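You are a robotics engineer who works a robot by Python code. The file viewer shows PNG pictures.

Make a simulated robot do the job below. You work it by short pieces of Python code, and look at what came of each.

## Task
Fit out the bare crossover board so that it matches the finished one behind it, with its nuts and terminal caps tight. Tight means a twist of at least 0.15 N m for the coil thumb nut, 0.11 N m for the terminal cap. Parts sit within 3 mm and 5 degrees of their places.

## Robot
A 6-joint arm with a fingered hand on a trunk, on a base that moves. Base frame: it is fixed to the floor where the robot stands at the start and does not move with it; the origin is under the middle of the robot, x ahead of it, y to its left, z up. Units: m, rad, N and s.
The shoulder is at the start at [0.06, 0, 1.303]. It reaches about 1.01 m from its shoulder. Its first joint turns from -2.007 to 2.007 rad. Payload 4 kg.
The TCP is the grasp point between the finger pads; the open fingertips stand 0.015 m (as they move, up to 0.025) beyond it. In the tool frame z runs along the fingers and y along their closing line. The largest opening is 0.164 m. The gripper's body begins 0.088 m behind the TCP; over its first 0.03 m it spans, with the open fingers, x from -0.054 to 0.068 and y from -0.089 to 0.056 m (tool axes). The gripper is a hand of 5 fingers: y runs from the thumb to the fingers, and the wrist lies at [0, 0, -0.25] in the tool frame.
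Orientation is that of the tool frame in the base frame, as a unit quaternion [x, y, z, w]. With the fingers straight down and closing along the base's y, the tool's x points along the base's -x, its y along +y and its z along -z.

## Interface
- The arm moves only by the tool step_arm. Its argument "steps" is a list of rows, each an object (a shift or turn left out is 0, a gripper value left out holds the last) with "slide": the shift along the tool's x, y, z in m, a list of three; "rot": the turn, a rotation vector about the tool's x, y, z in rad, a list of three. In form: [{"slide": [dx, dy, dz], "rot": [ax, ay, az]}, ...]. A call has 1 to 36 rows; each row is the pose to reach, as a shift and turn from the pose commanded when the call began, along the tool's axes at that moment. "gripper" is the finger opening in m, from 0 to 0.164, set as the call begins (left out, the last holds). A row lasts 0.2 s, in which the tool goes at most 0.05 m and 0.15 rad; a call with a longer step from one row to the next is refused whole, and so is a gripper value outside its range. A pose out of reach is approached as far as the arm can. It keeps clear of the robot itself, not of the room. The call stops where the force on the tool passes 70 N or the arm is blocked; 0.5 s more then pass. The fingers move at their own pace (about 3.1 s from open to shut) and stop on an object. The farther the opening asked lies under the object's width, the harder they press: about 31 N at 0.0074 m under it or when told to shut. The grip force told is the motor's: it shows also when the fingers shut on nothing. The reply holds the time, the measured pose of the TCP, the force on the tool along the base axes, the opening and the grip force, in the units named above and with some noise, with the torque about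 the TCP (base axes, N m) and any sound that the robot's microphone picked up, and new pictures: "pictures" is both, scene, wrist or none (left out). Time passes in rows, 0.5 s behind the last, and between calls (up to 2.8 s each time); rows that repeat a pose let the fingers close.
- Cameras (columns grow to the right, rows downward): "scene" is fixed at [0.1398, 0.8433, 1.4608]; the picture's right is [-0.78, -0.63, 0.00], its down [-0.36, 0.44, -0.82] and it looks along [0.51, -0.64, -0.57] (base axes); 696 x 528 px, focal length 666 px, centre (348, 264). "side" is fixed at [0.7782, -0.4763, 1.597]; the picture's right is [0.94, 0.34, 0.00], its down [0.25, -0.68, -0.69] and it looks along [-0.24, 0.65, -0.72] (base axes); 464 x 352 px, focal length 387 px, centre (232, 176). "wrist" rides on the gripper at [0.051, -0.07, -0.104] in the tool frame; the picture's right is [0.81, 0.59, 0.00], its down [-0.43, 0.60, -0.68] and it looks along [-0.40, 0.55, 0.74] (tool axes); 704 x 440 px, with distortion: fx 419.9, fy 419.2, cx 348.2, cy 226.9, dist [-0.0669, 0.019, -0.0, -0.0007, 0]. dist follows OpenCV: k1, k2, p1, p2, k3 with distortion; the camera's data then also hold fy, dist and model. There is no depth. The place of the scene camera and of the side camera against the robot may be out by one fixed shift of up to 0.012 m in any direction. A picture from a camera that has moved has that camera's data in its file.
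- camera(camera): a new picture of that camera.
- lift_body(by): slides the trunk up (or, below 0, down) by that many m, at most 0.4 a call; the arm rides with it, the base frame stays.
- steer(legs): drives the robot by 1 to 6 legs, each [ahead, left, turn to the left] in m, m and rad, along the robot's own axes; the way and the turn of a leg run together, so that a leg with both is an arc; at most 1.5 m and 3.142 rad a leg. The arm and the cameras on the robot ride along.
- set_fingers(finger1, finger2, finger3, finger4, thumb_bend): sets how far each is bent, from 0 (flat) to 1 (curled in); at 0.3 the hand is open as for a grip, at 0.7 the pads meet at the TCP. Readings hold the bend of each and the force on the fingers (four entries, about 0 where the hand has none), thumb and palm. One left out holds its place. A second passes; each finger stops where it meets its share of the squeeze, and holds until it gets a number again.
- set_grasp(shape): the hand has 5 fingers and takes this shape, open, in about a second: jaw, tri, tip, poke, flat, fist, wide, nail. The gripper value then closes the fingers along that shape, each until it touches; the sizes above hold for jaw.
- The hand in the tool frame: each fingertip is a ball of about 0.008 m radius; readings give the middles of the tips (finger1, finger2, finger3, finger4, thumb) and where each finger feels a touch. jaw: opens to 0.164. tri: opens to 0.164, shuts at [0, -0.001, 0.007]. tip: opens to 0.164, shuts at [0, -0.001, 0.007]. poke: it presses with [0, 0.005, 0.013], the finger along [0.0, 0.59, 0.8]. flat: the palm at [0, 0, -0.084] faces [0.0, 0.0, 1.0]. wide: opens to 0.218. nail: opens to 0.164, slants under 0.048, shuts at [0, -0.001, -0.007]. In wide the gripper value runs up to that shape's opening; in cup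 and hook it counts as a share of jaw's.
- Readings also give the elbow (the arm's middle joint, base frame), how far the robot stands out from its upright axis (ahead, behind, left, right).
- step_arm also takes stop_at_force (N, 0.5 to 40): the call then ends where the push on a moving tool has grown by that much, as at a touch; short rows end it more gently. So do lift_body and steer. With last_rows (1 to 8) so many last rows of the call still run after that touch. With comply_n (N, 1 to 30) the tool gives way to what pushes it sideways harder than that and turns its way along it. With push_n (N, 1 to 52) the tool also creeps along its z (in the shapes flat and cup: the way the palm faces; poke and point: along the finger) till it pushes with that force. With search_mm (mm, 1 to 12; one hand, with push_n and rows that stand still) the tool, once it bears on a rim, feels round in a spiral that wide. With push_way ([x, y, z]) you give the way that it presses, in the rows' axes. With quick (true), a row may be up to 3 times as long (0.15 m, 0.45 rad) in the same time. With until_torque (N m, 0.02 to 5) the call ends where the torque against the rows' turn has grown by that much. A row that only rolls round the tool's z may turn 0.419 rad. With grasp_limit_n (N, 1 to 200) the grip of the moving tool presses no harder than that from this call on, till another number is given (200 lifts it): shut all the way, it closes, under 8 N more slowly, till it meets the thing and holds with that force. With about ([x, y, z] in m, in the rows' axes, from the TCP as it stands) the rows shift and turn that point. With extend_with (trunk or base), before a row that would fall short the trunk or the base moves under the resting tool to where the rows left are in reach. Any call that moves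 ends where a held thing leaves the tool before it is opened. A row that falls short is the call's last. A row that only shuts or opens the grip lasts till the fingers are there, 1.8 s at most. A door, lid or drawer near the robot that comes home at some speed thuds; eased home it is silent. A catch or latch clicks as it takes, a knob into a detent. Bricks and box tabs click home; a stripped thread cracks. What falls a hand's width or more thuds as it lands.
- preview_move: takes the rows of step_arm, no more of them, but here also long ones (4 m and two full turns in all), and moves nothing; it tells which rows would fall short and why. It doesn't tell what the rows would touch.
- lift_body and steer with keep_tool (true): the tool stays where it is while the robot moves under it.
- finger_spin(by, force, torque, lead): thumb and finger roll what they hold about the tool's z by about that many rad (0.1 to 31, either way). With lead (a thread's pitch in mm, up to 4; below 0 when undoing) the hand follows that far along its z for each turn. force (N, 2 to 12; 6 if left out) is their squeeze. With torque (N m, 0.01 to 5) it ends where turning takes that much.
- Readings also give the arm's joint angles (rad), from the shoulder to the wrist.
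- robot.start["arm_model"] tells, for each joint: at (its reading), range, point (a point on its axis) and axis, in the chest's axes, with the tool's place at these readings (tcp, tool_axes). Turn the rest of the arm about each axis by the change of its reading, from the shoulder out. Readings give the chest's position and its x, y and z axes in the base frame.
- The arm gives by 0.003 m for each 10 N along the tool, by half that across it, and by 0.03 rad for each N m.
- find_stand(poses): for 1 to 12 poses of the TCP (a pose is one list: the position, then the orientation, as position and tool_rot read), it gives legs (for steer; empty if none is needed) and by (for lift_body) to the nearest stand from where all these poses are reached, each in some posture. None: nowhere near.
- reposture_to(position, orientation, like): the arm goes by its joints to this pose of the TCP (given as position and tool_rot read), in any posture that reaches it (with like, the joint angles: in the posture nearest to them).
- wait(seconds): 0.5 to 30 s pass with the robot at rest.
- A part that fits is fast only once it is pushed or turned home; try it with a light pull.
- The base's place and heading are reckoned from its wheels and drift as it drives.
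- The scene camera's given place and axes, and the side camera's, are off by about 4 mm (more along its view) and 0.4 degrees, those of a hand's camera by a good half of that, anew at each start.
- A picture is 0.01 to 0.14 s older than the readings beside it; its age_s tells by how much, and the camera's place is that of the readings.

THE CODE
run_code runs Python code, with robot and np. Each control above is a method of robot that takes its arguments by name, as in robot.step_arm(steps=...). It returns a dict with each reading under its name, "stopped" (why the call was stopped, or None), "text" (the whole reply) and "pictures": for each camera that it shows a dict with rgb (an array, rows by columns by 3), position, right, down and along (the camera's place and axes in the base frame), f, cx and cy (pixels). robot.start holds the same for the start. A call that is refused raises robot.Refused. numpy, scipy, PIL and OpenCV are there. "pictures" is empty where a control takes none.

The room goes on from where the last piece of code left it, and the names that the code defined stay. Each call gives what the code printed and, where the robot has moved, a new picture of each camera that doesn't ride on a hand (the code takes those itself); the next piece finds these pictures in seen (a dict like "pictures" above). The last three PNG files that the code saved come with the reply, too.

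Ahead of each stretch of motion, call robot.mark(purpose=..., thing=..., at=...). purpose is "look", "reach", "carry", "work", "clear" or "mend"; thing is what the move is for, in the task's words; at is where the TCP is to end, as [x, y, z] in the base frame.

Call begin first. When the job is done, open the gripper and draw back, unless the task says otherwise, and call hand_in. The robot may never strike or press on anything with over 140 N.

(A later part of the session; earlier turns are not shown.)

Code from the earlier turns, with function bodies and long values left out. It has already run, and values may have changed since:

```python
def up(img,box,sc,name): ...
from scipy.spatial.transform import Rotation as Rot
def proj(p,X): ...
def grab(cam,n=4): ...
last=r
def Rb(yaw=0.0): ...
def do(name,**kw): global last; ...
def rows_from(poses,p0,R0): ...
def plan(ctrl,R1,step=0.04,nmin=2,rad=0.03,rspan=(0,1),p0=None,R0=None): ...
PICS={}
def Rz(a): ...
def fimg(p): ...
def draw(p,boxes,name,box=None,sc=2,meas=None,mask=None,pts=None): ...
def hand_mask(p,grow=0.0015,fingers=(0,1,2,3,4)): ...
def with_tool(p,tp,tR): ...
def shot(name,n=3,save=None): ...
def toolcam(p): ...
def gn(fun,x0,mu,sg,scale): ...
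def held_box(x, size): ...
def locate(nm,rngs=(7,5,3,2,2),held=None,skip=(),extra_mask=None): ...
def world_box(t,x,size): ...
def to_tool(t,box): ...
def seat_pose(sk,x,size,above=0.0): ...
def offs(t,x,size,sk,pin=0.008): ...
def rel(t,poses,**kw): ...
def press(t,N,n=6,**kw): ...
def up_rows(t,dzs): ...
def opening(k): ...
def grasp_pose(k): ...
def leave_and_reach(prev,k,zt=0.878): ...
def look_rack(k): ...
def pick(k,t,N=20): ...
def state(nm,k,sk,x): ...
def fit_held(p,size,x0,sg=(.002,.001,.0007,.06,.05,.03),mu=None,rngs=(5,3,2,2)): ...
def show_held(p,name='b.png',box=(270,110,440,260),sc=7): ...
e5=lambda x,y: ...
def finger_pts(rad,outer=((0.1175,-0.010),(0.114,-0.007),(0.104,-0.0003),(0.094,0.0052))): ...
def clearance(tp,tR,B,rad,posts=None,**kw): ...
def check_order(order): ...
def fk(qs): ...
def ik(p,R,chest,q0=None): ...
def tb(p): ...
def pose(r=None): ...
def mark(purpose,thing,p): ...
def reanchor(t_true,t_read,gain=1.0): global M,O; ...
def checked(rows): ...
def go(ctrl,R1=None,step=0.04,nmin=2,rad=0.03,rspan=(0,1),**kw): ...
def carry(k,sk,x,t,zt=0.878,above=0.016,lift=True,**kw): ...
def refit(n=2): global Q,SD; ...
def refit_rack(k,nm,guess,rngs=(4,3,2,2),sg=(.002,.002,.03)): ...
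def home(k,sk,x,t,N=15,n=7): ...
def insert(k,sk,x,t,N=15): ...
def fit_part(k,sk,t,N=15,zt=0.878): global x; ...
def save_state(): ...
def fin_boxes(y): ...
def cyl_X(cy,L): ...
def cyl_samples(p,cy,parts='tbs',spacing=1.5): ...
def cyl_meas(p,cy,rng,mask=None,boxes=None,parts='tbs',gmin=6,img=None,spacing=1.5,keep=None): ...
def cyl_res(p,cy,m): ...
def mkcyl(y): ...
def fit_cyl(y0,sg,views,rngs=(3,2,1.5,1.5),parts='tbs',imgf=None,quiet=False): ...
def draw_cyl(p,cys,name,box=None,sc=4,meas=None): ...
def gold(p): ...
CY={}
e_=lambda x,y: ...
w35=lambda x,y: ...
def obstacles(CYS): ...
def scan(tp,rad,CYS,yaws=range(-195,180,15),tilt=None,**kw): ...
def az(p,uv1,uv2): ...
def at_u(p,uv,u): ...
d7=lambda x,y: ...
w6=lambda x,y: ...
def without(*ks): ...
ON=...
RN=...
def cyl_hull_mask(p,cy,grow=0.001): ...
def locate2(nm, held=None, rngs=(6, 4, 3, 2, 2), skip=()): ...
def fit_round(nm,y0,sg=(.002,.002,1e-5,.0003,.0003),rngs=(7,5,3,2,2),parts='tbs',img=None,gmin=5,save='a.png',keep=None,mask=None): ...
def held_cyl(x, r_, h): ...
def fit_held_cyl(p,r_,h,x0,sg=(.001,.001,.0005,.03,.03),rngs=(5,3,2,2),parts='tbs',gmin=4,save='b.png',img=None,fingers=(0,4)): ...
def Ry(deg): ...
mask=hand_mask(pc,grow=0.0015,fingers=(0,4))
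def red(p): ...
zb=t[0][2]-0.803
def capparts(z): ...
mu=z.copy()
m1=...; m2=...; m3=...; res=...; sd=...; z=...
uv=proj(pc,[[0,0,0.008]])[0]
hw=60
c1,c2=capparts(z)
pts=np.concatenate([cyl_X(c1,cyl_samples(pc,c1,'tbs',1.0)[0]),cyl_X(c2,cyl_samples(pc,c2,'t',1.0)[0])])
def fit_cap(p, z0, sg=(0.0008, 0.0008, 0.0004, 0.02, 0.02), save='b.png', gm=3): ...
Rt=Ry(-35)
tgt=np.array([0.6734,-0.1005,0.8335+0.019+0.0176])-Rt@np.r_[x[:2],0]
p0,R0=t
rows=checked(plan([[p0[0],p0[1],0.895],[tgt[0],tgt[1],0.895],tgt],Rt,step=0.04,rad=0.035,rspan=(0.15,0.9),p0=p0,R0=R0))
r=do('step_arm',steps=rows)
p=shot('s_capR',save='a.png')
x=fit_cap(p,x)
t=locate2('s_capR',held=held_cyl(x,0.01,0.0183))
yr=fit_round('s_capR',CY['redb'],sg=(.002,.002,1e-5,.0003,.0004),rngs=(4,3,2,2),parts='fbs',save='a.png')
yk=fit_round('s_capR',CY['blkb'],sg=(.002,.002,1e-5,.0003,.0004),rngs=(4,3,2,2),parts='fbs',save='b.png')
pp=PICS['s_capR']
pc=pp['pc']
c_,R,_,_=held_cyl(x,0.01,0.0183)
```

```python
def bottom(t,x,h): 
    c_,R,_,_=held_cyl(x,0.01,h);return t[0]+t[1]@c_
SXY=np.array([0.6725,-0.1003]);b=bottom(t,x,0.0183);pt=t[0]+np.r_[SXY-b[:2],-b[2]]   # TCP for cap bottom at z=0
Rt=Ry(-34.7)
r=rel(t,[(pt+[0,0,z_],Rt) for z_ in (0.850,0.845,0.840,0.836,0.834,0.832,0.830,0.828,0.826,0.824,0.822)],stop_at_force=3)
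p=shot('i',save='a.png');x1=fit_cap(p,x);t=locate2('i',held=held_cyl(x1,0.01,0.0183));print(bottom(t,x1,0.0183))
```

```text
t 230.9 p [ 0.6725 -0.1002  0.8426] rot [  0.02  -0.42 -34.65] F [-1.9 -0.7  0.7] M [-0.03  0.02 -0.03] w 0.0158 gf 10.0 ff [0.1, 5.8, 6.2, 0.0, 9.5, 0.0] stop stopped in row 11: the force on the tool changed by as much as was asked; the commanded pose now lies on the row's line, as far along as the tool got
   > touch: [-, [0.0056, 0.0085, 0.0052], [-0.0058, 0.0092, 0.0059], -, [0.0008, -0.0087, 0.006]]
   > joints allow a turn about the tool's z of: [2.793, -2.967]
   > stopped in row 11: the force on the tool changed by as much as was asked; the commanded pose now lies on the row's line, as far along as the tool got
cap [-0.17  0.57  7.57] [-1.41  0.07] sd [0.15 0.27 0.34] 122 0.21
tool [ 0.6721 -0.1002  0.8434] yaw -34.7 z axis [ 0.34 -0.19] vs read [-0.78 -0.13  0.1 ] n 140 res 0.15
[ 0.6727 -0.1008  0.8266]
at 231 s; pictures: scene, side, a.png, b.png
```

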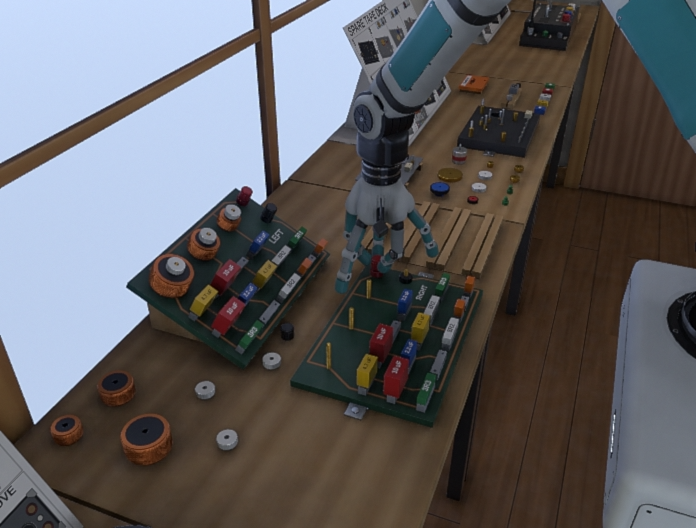

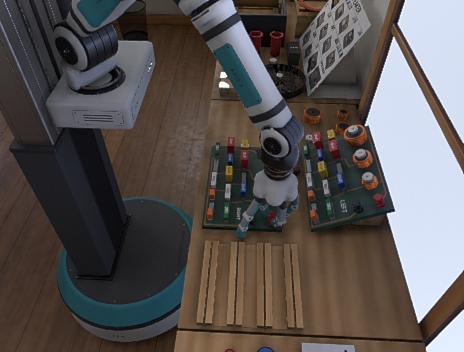

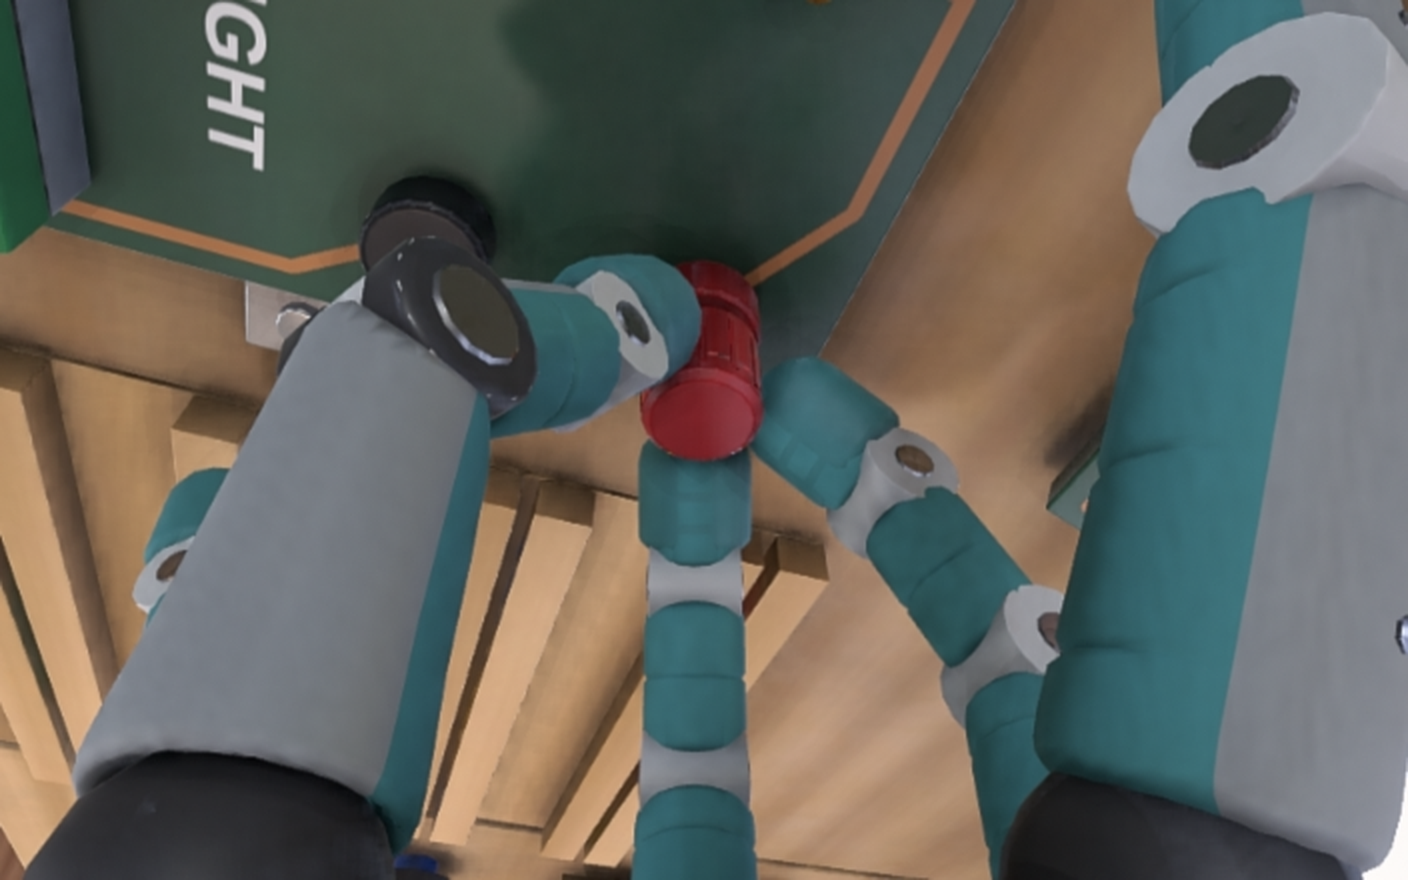

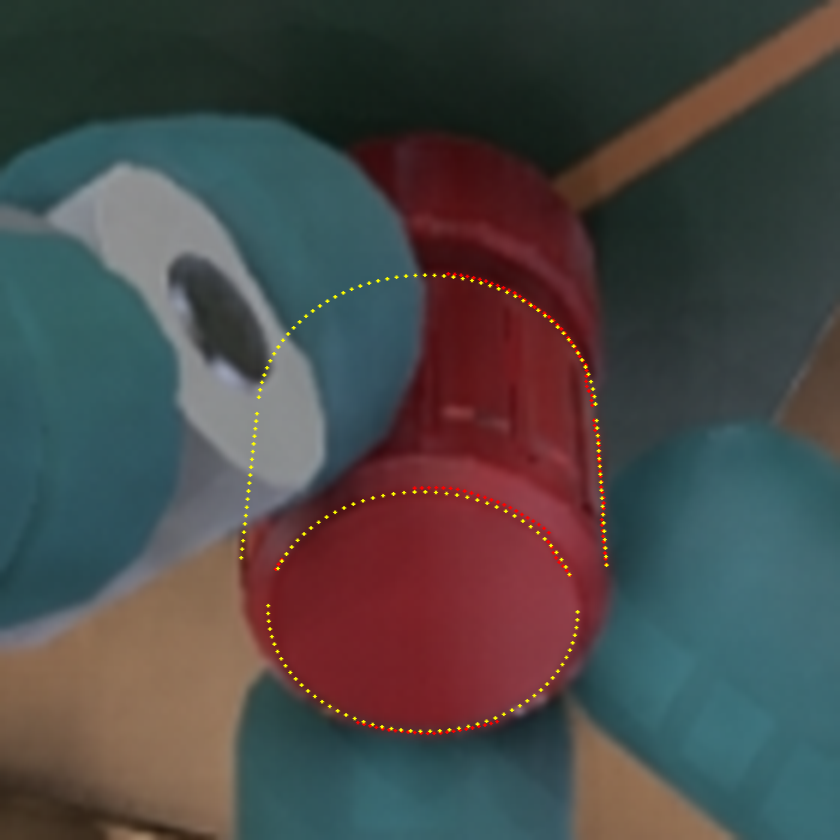

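```python
mark('work',RN['capR'],t[0]-[0,0,0.004])
r=do('finger_spin',by=6.3,force=6,torque=0.15,lead=1.25);print(r['bend'],r['fingertips'])
p=shot('j',save='a.png');x1=fit_cap(p,x1,sg=(.0008,.0008,.002,.02,.02));t=locate2('j',held=held_cyl(x1,0.01,0.0183));print(bottom(t,x1,0.0183))
```

```text
t 250.8 p [ 0.6736 -0.099   0.8429] rot [  0.36  -0.06 -99.93] F [-0.3  0.1  0.5] M [ 0.02 -0.04 -0.01] w 0.0428 gf 0.1 ff [0.1, 0.0, 0.0, 0.1, 0.1, 0.1] stop the twist at the wrist rose to the torque asked for
   > mean force: [-0.22, 0.95, -0.1]
   > fingers rolled: 1.1
   > strokes: 3
   > stopped: the twist at the wrist rose to the torque asked for
[0.0, 0.59, 0.59, 0.09, 0.59] [[0.113, -0.0375, -0.0107], [0.0164, 0.0237, 0.0068], [-0.017, 0.0243, 0.007], [-0.1086, -0.0349, -0.007], [-0.0009, -0.0305, 0.0078]]
cap [ 0.37 -0.44  7.41] [-1.84 -0.89] sd [0.18 0.27 0.45] 204 0.15
tool [ 0.672  -0.0982  0.8433] yaw -99.8 z axis [0.21 0.2 ] vs read [-1.45  1.01 -0.2 ] n 198 res 0.29
[ 0.6723 -0.0981  0.8267]
at 251 s; pictures: scene, side, a.png, b.png
```

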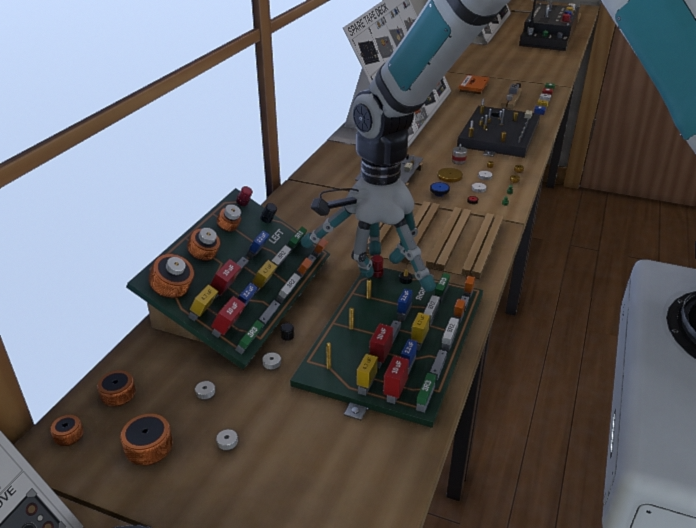

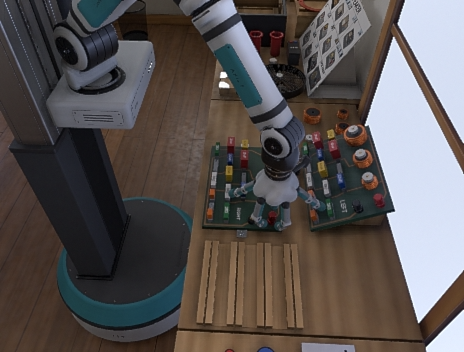

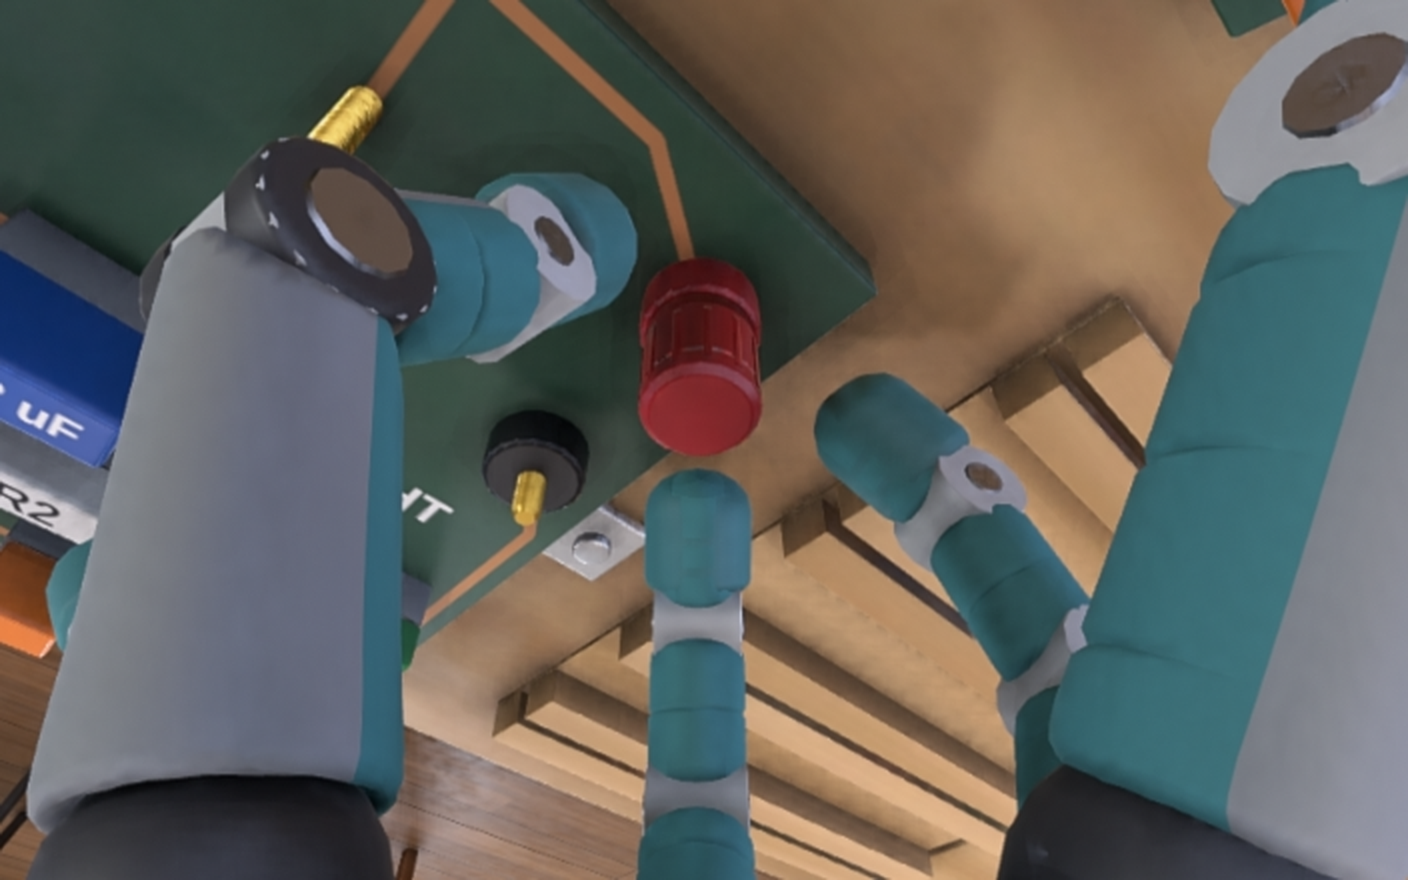

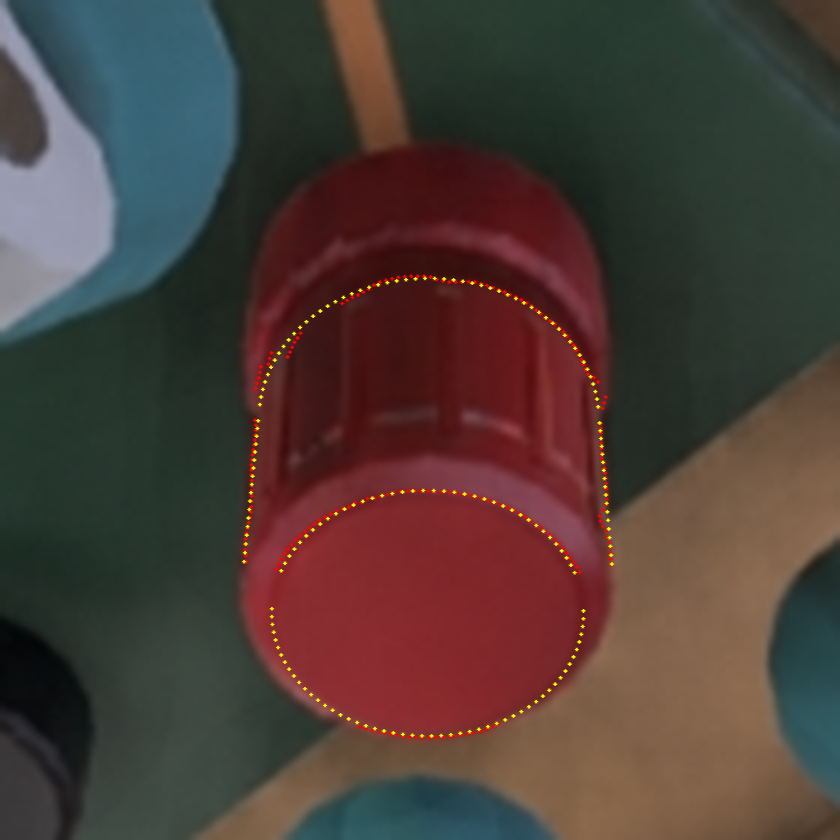

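```python
ps2=grab('scene',4);pd2=grab('side',4)
up(ps2['rgb'],(200,150,500,400),4.5,'a.png');up(pd2['rgb'],(190,120,400,250),6.5,'b.png')
print(r['text'])
B,P=obstacles(CY)
for yw in range(-35,-110,-5):
    print(yw,clearance(t[0],Ry(yw),B,[0.017],posts={k:v for k,v in P.items() if k not in('red','redb','capR')}))
```

```text
clock: 250.8
position: [0.6722, 0.1081, 0.8429]
tool_rot: [0.998, 0.066, 0.002, -0.002]
ft_force: [-0.3, 0.0, 0.5]
mean force: [-0.22, 0.95, -0.1]
moment: [0.03, -0.03, -0.01]
grip_width: 0.0428
gripper_force: 0.1
shape: tip
bend: [0.0, 0.59, 0.59, 0.09, 0.59]
finger forces: [0.1, 0.0, 0.0, 0.1, 0.1, 0.1]
fingertips: [[0.113, -0.0375, -0.0107], [0.0164, 0.0237, 0.0068], [-0.017, 0.0243, 0.007], [-0.1086, -0.0349, -0.007], [-0.0009, -0.0305, 0.0078]]
joint angles: [0.529, 0.691, 0.0, 1.789, 0.009, 0.656, 1.206]
elbow: [0.3973, 0.1669, 1.3914]
trunk travel left (down, up): [-0.671, 0.319]
robot x, y, heading: [0.0923, 0.2085, 0.306]
stands out: [0.653, 0.343, 0.313, 0.336]
chest position: [0.0937, 0.2079, 1.1433]
chest axes: [[0.9542, 0.2992, -0.0015], [-0.2992, 0.9542, 0.0002], [0.0015, 0.0002, 1.0]]
fingers rolled: 1.1
strokes: 3
stopped: the twist at the wrist rose to the torque asked for
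-35 [(np.float64(15.4), 'f2', 'board'), (np.float64(15.4), 'f3', 'board'), (np.float64(15.4), 'f5', 'board')]
-40 [(np.float64(15.4), 'f2', 'board'), (np.float64(15.4), 'f3', 'board'), (np.float64(15.4), 'f5', 'board')]
-45 [(np.float64(15.4), 'f2', 'board'), (np.float64(15.4), 'f3', 'board'), (np.float64(15.4), 'f5', 'board')]
-50 [(np.float64(15.4), 'f2', 'board'), (np.float64(15.4), 'f3', 'board'), (np.float64(15.4), 'f5', 'board')]
-55 [(np.float64(13.9), 'f4', 'gr1'), (np.float64(15.4), 'f2', 'board'), (np.float64(15.4), 'f3', 'board')]
-60 [(np.float64(5.7), 'f4', 'gr1'), (np.float64(10.5), 'f1', 'fpC4'), (np.float64(11.0), 'f1', 'fpC3')]
-65 [(np.float64(0.2), 'f4', 'gr1'), (np.float64(0.8), 'f1', 'fpC4'), (np.float64(10.0), 'f1', 'fpC3')]
-70 [(np.float64(-6.1), 'f1', 'fpC4'), (np.float64(-0.3), 'f4', 'gr1'), (np.float64(10.6), 'f4', 'B5')]
-75 [(np.float64(-8.0), 'f1', 'fpC4'), (np.float64(-0.3), 'f4', 'gr1'), (np.float64(7.3), 'f1', 'fC4')]
-80 [(np.float64(-7.5), 'f1', 'fpC4'), (np.float64(0.1), 'f4', 'gr1'), (np.float64(4.7), 'f1', 'fC4')]
-85 [(np.float64(1.1), 'f4', 'gr1'), (np.float64(1.5), 'f1', 'fpC4'), (np.float64(2.1), 'f1', 'fC5')]
-90 [(np.float64(0.6), 'f1', 'fC5'), (np.float64(2.8), 'f4', 'gr1'), (np.float64(11.0), 'f1', 'fpC6')]
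-95 [(np.float64(-0.5), 'f1', 'fC5'), (np.float64(3.0), 'f1', 'fpC6'), (np.float64(5.1), 'f1', 'fC6')]
-100 [(np.float64(-5.0), 'f1', 'fpC6'), (np.float64(-0.5), 'f1', 'fC6'), (np.float64(1.3), 'f1', 'fC5')]
-105 [(np.float64(-8.0), 'f1', 'fpC6'), (np.float64(-1.7), 'f1', 'fC6'), (np.float64(3.9), 'f4', 'bl1')]
at 251 s; pictures: a.png, b.png
```

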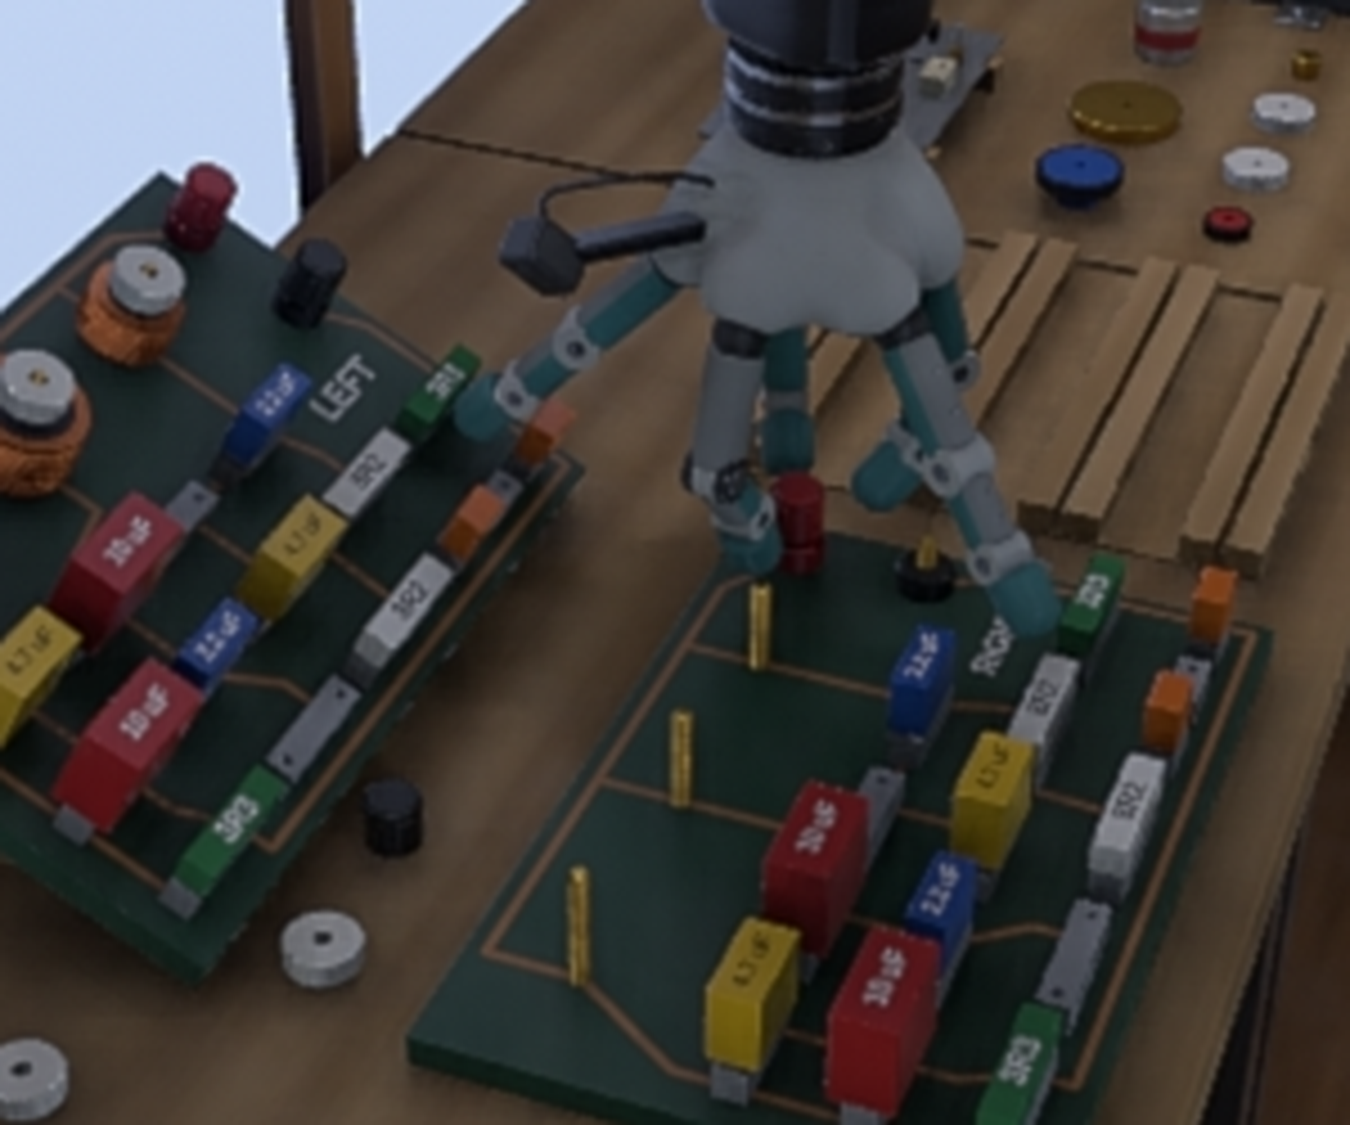

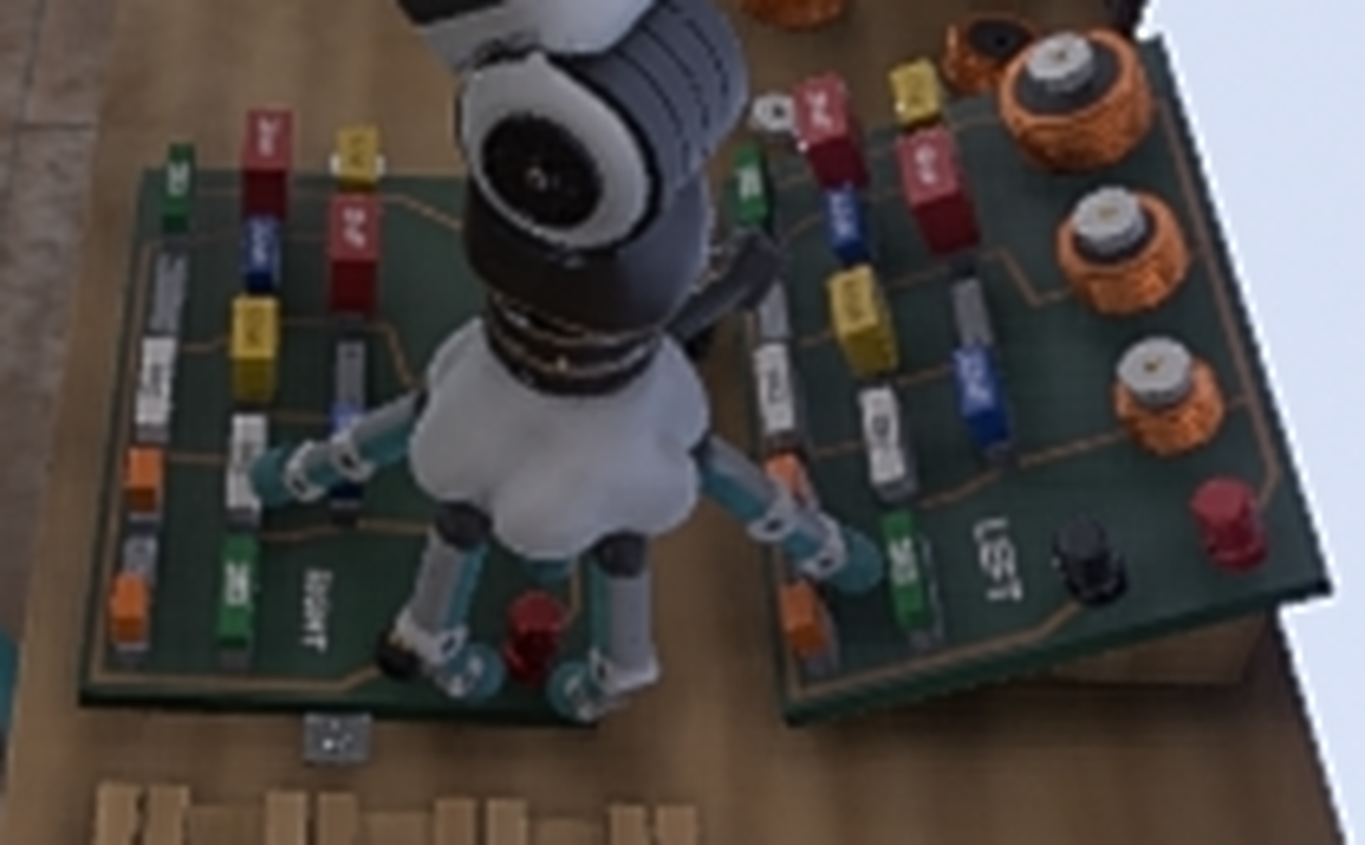

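```python
PO={k:v for k,v in P.items() if k not in('red','redb','capR')}
for dz in (0,0.005,0.01,0.015,0.02,0.03,0.04):
    print(dz,clearance(t[0]+[0,0,dz],Ry(-100),B,[0.029],posts=PO,outer=((0.119,-0.0107),(0.114,-0.007))))
def jaw_clear(tp,R,B,P,rads,z=0.0065):
    return clearance(np.array(tp),R,B,rads,posts=P,outer=[(r_,z) for r_ in rads])
def jscan(tp,rads,CYS,yaws=range(0,72,6),tilt=None,z=0.0065):
    B,P=obstacles(CYS);out=[]
    for yw in yaws:
        R=Ry(yw)
        if tilt is not None: R=Rot.from_rotvec(tilt).as_matrix()@R
        d,f_,k_=jaw_clear(tp,R,B,P,rads,z)[0];out.append('%d:%.0f%s'%(yw,d,'' if d>6 else '('+k_+')'))
    print('  '+' '.join(out))
C0={k:v for k,v in CY.items() if k not in('red','redb','capR')}
print('red');jscan([0.6725,-0.1003,0.839],[0.018,0.025],C0)
print('open');jscan([0.6725,-0.1003,0.880],[0.04,0.05,0.06,0.07,0.09],C0,z=0.017)
C1={k:v for k,v in CY.items() if k not in('blk','blkb','capR')};C1['red']=np.array([0.6725,-0.1003,0.81,0.0105,0.8405])
print('blk');jscan([0.6225,-0.1,0.839],[0.018,0.025],C1)
print({k:np.round(v,4).tolist() for k,v in ON.items()})
```

```text
0 [(np.float64(2.3), 'f1', 'fpC6'), (np.float64(4.8), 'f1', 'fC6'), (np.float64(4.9), 'f1', 'fC5')]
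0.005 [(np.float64(3.7), 'f1', 'fpB5'), (np.float64(4.3), 'f1', 'fpC6'), (np.float64(9.4), 'f1', 'fC6')]
0.01 [(np.float64(3.6), 'f1', 'fpB5'), (np.float64(6.3), 'f1', 'fpC6'), (np.float64(12.3), 'f1', 'fB5')]
0.015 [(np.float64(5.4), 'f1', 'fpB5'), (np.float64(9.0), 'f1', 'fpC6'), (np.float64(15.5), 'f1', 'fB5')]
0.02 [(np.float64(8.6), 'f1', 'fpB5'), (np.float64(12.6), 'f1', 'fpC6'), (np.float64(19.2), 'f1', 'fB5')]
0.03 [(np.float64(16.6), 'f1', 'fpB5'), (np.float64(21.1), 'f1', 'fpC6'), (np.float64(27.3), 'f1', 'fB5')]
0.04 [(np.float64(24.8), 'f1', 'fpB5'), (np.float64(30.3), 'f1', 'fpC6'), (np.float64(35.6), 'f1', 'fB5')]
red
  0:9 6:10 12:10 18:11 24:11 30:11 36:11 42:11 48:11 54:11 60:10 66:10
open
  0:11 6:15 12:19 18:14 24:10 30:10 36:14 42:14 48:16 54:20 60:19 66:19
blk
  0:11 6:9 12:6(red) 18:3(red) 24:1(red) 30:-0(red) 36:-0(red) 42:0(red) 48:2(red) 54:4(red) 60:6 66:9
{'big': [0.6595, 0.1358, 0.8136, 0.03, 0.8406], 'mid': [0.6612, 0.0459, 0.8136, 0.023, 0.8346], 'small': [0.6632, -0.0341, 0.8136, 0.018, 0.8311]}
at 251 s; pictures: none, as the robot has not moved
```

```python
def yaw_now(R=None):
    # continuous yaw in degrees, from the joints
    j=last['joint angles'];R=pose()[1] if R is None else R;y=np.degrees(np.arctan2(R[1,1],R[0,1]));g=-np.degrees(j[6]+j[0])
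    return y+360*np.round((g-y)/360)
def ease(n,soft=0.75):
    s=np.arange(1,n+1)/n;return (1-soft)*s+soft*s*s*(3-2*s)
def roll_steps(total,vmax=0.41,ramp=(0.4,0.75)):
    # per-row turns that start and end softly
    n=2
    while True:
        w=np.ones(n)
        for i,f_ in enumerate(ramp):
            if i<n: w[i]=min(w[i],f_);w[n-1-i]=min(w[n-1-i],f_)
        st=w/w.sum()*abs(total)
        if st.max()<=vmax: return np.cumsum(st)*np.sign(total)
        n+=1
print(yaw_now())
t=(pose()[0],pose()[1])
mark('mend',RN['capR'],[0.6728,-0.1003,0.843])
r=go([[0.6725,-0.0995,0.860],[0.6725,-0.1003,0.883]],Ry(-92),step=0.014,rspan=(0.6,1))
r=do('set_grasp',shape='jaw');print(r['fingertips'])
p0,R0=pose();y0=yaw_now();y1=128
poses=[(p0,R0@Rz(a)) for a in roll_steps(-np.radians(y1-y0))]
pe=np.array([0.6728,-0.1003,0.862])
poses+=[(p0+(pe-p0)*f_,poses[-1][1]) for f_ in ease(4)]
rows=checked(rows_from(poses,p0,R0));print(len(rows))
r=do('step_arm',steps=rows,gripper=0.032);print(r['fingertips'],r['joint angles'])
p=shot('k',save='a.png');t=locate2('k')
```

```text
-99.93236528740808
t 252.1 p [ 0.6712 -0.1001  0.8827] rot [ -0.25   0.13 -91.98] F [-0.4 -0.3 -0.1] M [ 0.02 -0.01 -0.02] w 0.0428 gf 0.1 ff [0.1, 0.0, 0.1, 0.1, 0.0, 0.0] stop None
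   > joints allow a turn about the tool's z of: [1.92, -4.014]
t 253.0 p [ 0.6722 -0.1011  0.8838] rot [ -0.08   0.1  -92.21] F [ 0.2  0.6 -0.6] M [-0.03 -0.02  0.04] w 0.1565 gf 0.0 ff [0.0, 0.0, 0.0, 0.0, 0.0, 0.0] stop None
[[0.0865, -0.028, 0.007], [0.0512, 0.0712, 0.0073], [-0.0518, 0.0722, 0.0073], [-0.0862, -0.0273, 0.0064], [0.0, -0.0885, 0.0071]]
Traceback (most recent call last):
  File "code76", line 26, in <module>
    rows=checked(rows_from(poses,p0,R0));print(len(rows))
RuntimeError: would fall short: row 10, 11, 12, 13, 14, 15, 16 (row 10: joint 6 at its end (1 is at the shoulder); short by 0.002 m and 0.89 rad; another posture of the arm reaches the last pose; with extend_with the robot looks for a place from which the rows are in reach)
fingertips at the last pose, as now bent (base frame): [[0.646, 0.02, 0.856], [0.584, 0.105, 0.854], [0.642, 0.191, 0.855], [0.743, 0.162, 0.856], [0.746, 0.056, 0.855]]
at 253 s; pictures: scene, side
```

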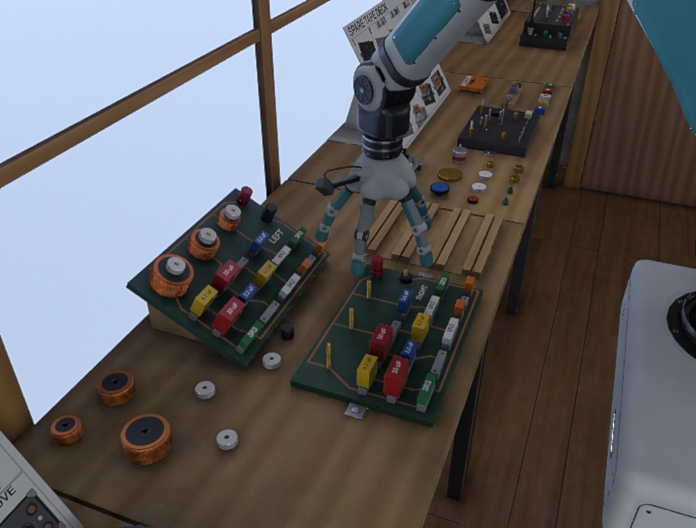

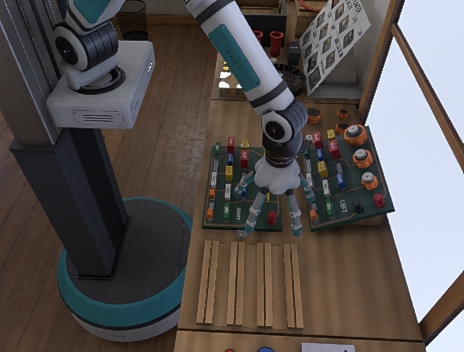

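```python
def rows_from(poses,p0,R0):
    out=[];prev=np.zeros(3)
    for p_,R in poses:
        v=Rot.from_matrix(R0.T@R).as_rotvec();n=np.linalg.norm(v)
        if n>1e-9:
            c=[v*(1+2*np.pi*k_/n) for k_ in(-1,0,1)];v=min(c,key=lambda w:np.linalg.norm(w-prev))
        prev=v;out.append({'slide':[float(a) for a in R0.T@(p_-p0)],'rot':[float(a) for a in v]})
    return out
rows=rows_from(poses,p0,R0);print([round(w['rot'][2],2) for w in rows])
rows=checked(rows)
r=do('step_arm',steps=rows,gripper=0.032);print(r['fingertips'],r['joint angles'])
p=shot('k',save='a.png');t=locate2('k')
```

```text
[-0.15, -0.43, -0.8, -1.18, -1.55, -1.92, -2.29, -2.67, -3.04, -3.41, -3.69, -3.84, -3.84, -3.84, -3.84, -3.84]
t 256.7 p [ 0.6727 -0.0985  0.8616] rot [  0.17  -0.23 127.78] F [-0.4  0.1 -0.6] M [-0.02  0.04 -0.02] w 0.0308 gf 0.0 ff [0.0, 0.0, 0.0, 0.1, 0.0, 0.1] stop None
   > joints allow a turn about the tool's z of: [5.76, -0.175]
[[0.0223, -0.0077, 0.0071], [0.0137, 0.0189, 0.0072], [-0.0135, 0.0198, 0.0072], [-0.0224, -0.0078, 0.0067], [-0.0002, -0.0242, 0.0061]] [0.529, 0.656, 0.0, 1.794, 0.003, 0.693, -2.763]
tool [ 0.6706 -0.099   0.861 ] yaw 127.8 z axis [-0.2  0.2] vs read [-2.85  0.21 -0.79] n 649 res 0.15
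at 257 s; pictures: scene, side, a.png
```

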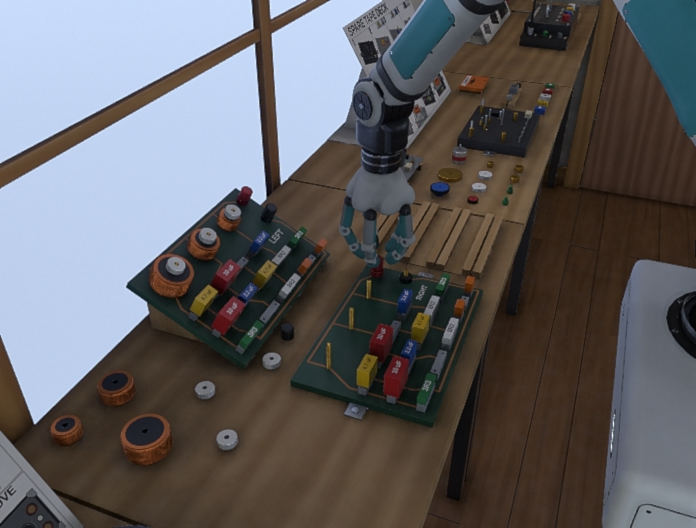

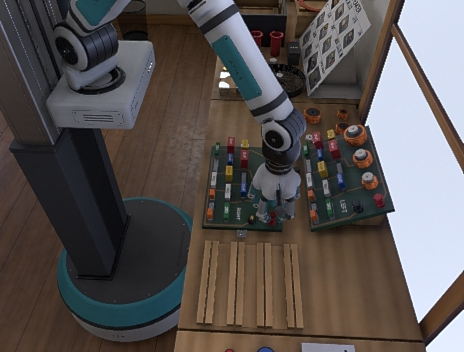

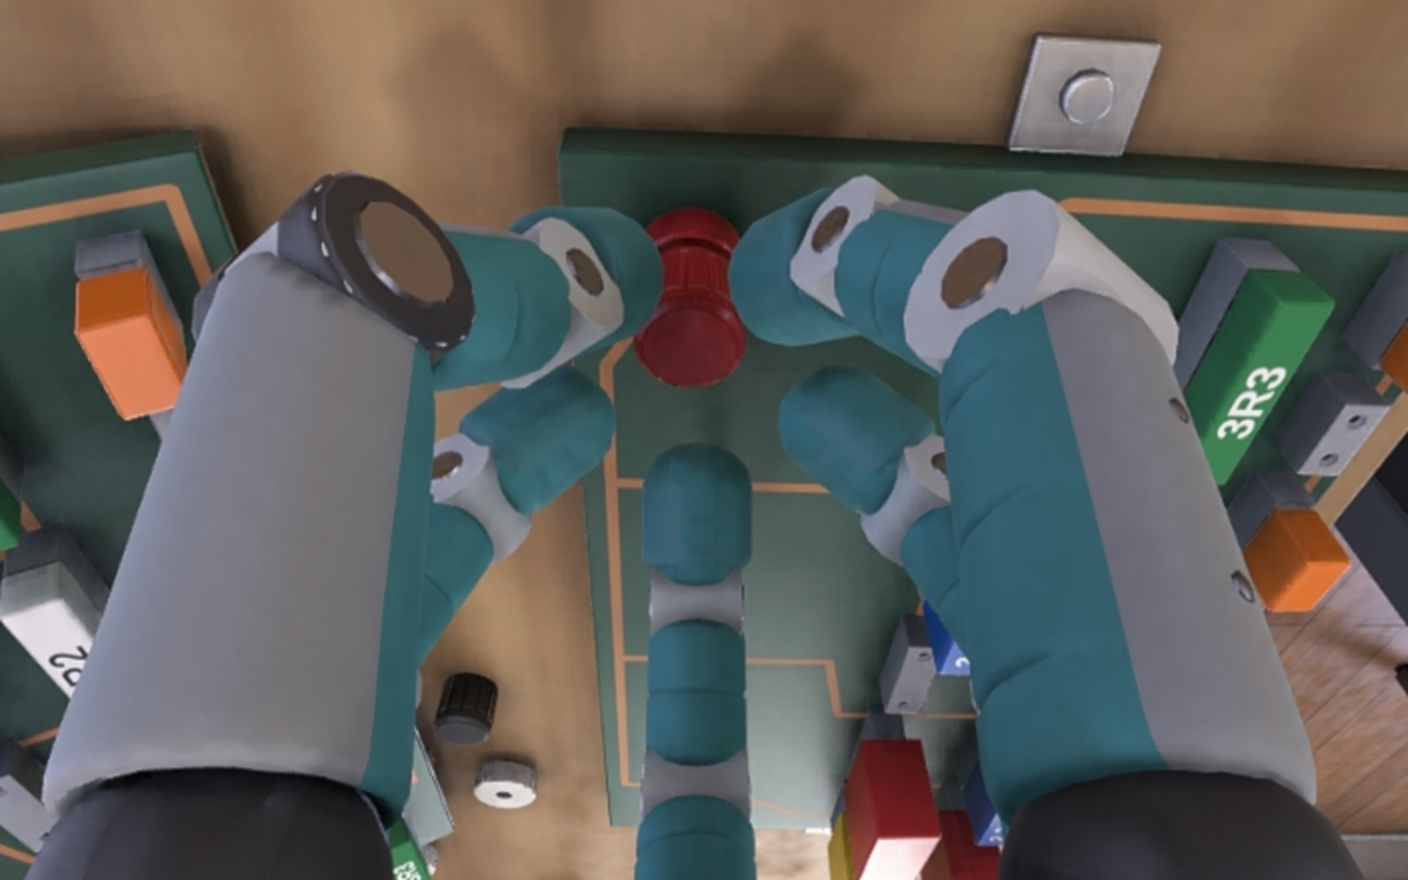

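```python
xk=fit_cap(p,[0,0,0.0255,0,0],sg=(.003,.003,.0005,.004,.004));print('cap world',t[0]+t[1]@xk[:3], 'by readings',p['tool'][0]+p['tool'][1]@xk[:3])
for nm,xx in (('s_capR',None),('i',None),('j',None),('k',None)):
    q=PICS[nm];print(nm,'read',q['tool'][0],'true',q['true'][0],'diff in tool',np.round(q['true'][1].T@(q['true'][0]-q['tool'][0])*1000,2))
yb=fit_round('k',[0.6725,-0.1003,0.8131,0.0108,0.822],sg=(.002,.002,1e-5,.0001,.0002),rngs=(4,3,2,2),parts='bs',save='c.png',mask=hand_mask(p['pc'],grow=0.0005))
yk2=fit_round('k',CY['capK'],sg=(.003,.003,1e-5,.0001,.0005),rngs=(5,3,2,2),parts='fbs',save=None)
yc2=fit_round('k',CY['nutC'],sg=(.003,.003,1e-5,.0003,.0005),rngs=(5,3,2,2),parts='fbs',save=None)
```

```text
cap [-0.56 -1.86 25.22] [ 0.04 -0.02] sd [0.24 0.29 0.44] 85 0.19
cap world [ 0.6721 -0.1001  0.8358] by readings [ 0.675  -0.1003  0.8366]
s_capR read [ 0.6726 -0.1005  0.8703] true [ 0.6717 -0.1014  0.8695] diff in tool [-1.24 -0.28  0.81]
i read [ 0.6728 -0.1001  0.8433] true [ 0.6721 -0.1002  0.8434] diff in tool [-0.55 -0.57 -0.11]
j read [ 0.6734 -0.0992  0.8435] true [ 0.672  -0.0982  0.8433] diff in tool [-1.6  -0.74  0.2 ]
k read [ 0.6734 -0.0992  0.8618] true [ 0.6706 -0.099   0.861 ] diff in tool [2.12 1.91 0.81]
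round [ 0.6724 -0.1003  0.8131  0.0108  0.822 ] moved [-0.1 -0.  -0.  -0.   0. ] 51 0.05
round [0.7466 0.0816 0.803  0.01   0.819 ] moved [-0.7 -3.4 -0.   0.  -0. ] 52 0.18
round [0.7415 0.149  0.803  0.0123 0.8118] moved [-0.6  1.   0.  -0.7 -1.2] 84 0.21
at 257 s; pictures: b.png, c.png
```

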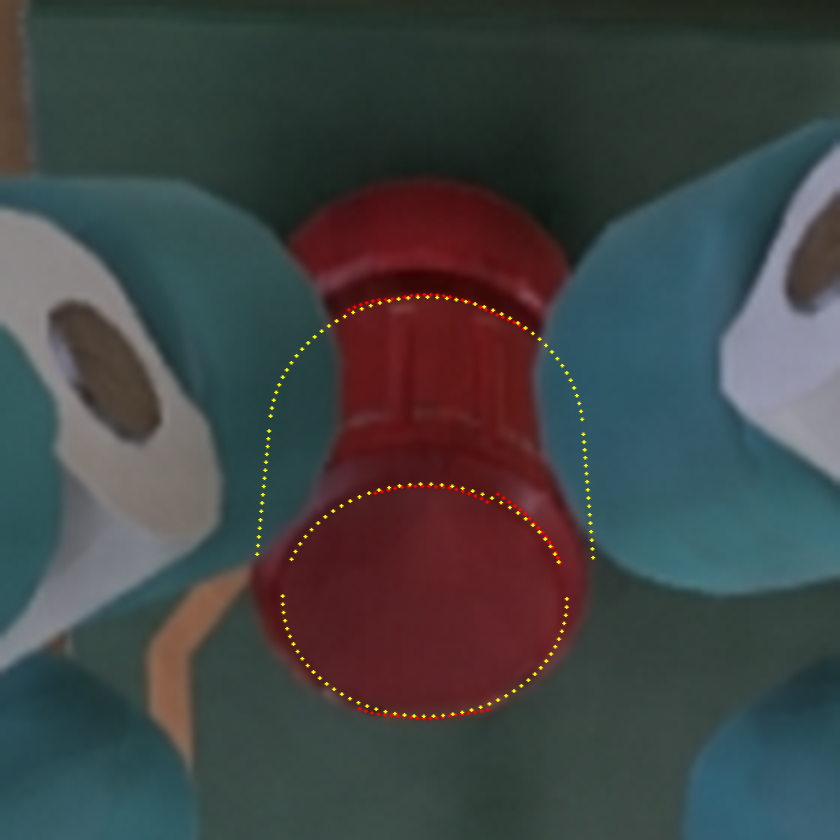

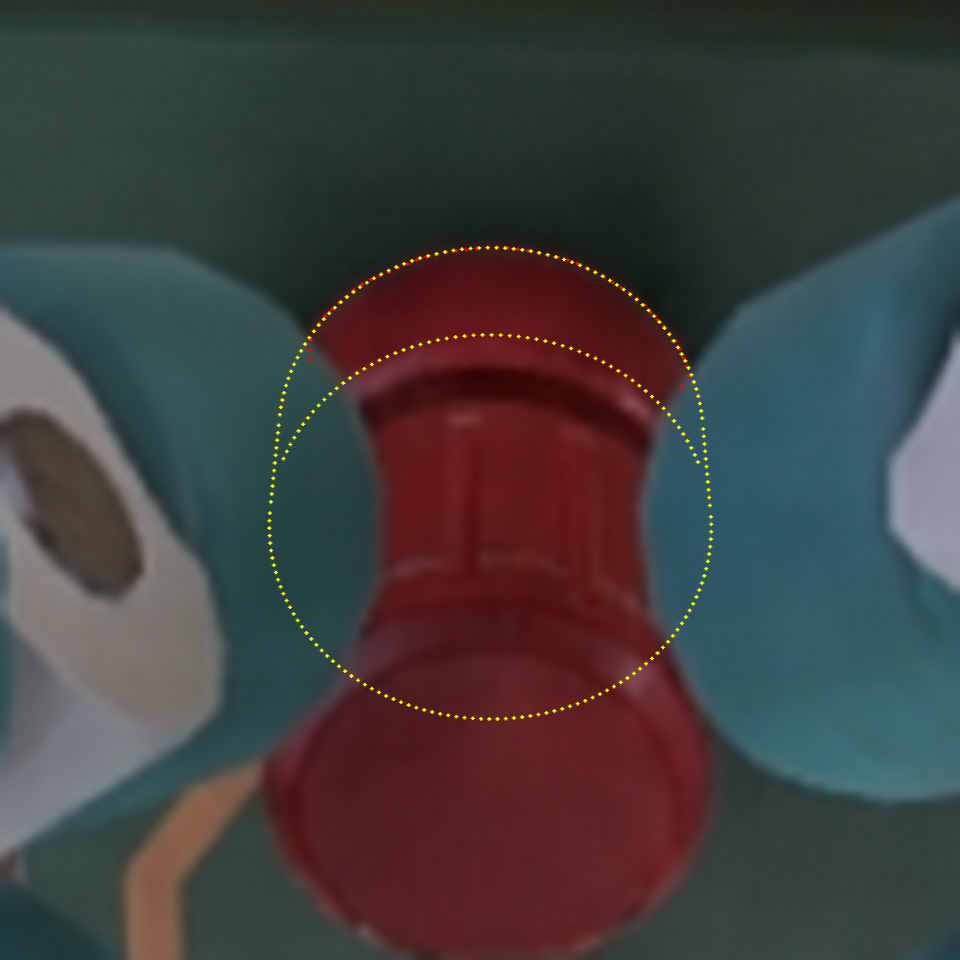

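```python
E=np.array([-0.0002,-0.0010,0])   # real turning axis in the picture-based tool frame
def real(t): return (t[0]+t[1]@E,t[1])
def stroke(total,grip=None,limit=None,vmax=0.41,**kw):
    rows=([{'rot':[0,0,0]}] if grip is not None else [])+[{'rot':[0,0,float(a)]} for a in roll_steps(total,vmax)]
    if grip is not None: kw['gripper']=grip
    if limit is not None: kw['grasp_limit_n']=limit
    return do('step_arm',steps=rows,**kw)
tr=real(t);AX=np.array([0.6723,-0.1002]);Rg=Ry(127.8)
mark('work',RN['capR'],[AX[0],AX[1],0.840])
pg=np.r_[AX,0.8438]
r=rel(tr,[(np.r_[tr[0][:2]+(AX-tr[0][:2])*min(1,f_*2.5),tr[0][2]+(pg[2]-tr[0][2])*f_],Rg) for f_ in ease(4)])
z_a=pose()[0][2];j_a=last['joint angles'][6]
r=stroke(5.6,grip=0.0,limit=8,push_n=3,until_torque=0.09);print(r['joint angles'],r['bend'])
p=shot('l',save='a.png');x1=fit_cap(p,[0,-0.001,0.008,0,0],sg=(.0005,.0005,.002,.005,.005));t=locate2('l',held=held_cyl(x1,0.01,0.0183));print(bottom(t,x1,0.0183))
```

```text
t 257.8 p [ 0.6745 -0.1013  0.8435] rot [ -0.34   0.46 128.29] F [ 0.5  0.7 -0.3] M [-0.01  0.   -0.02] w 0.0311 gf 0.1 ff [0.1, 0.0, 0.1, 0.0, 0.1, 0.0] stop None
   > joints allow a turn about the tool's z of: [5.76, -0.175]
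t 264.4 p [ 0.6724 -0.1003  0.842 ] rot [ -0.33   0.17 166.96] F [0.8 0.1 2.6] M [-0.01  0.04  0.01] w 0.0162 gf 8.4 ff [7.9, 7.3, 6.0, 8.2, 7.1, 0.0] stop None
   > touch: [[0.0089, -0.0026, 0.0059], [0.0063, 0.0077, 0.0057], [-0.0051, 0.0093, 0.0043], [-0.0088, -0.004, 0.0054], [-0.0014, -0.0098, 0.0057]]
   > joints allow a turn about the tool's z of: [0.175, -5.76]
[0.527, 0.696, 0.0, 1.791, 0.0, 0.648, 2.843] [0.67, 0.67, 0.67, 0.67, 0.66]
Traceback (most recent call last):
  File "code79", line 14, in <module>
    p=shot('l',save='a.png');x1=fit_cap(p,[0,-0.001,0.008,0,0],sg=(.0005,.0005,.002,.005,.005));t=locate2('l',held=held_cyl(x1,0.01,0.0183));print(bottom(t,x1,0.0183))
                                ~~~~~~~^^^^^^^^^^^^^^^^^^^^^^^^^^^^^^^^^^^^^^^^^^^^^^^^^^^^^^^^
  File "code70", line 10, in fit_cap
    z,sd,res=gn(lambda y:np.concatenate([cyl_res(pc,parts(y)[i],m) for i,m in ms]),z,mu,np.array(sg),0.35*rng)
             ~~^^^^^^^^^^^^^^^^^^^^^^^^^^^^^^^^^^^^^^^^^^^^^^^^^^^^^^^^^^^^^^^^^^^^^^^^^^^^^^^^^^^^^^^^^^^^^^^
  File "code70", line 10, in <lambda>
    z,sd,res=gn(lambda y:np.concatenate([cyl_res(pc,parts(y)[i],m) for i,m in ms]),z,mu,np.array(sg),0.35*rng)
                         ~~~~~~~~~~~~~~^^^^^^^^^^^^^^^^^^^^^^^^^^^^^^^^^^^^^^^^^^^
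ValueError: need at least one array to concatenate
at 264 s; pictures: scene, side, a.png
```

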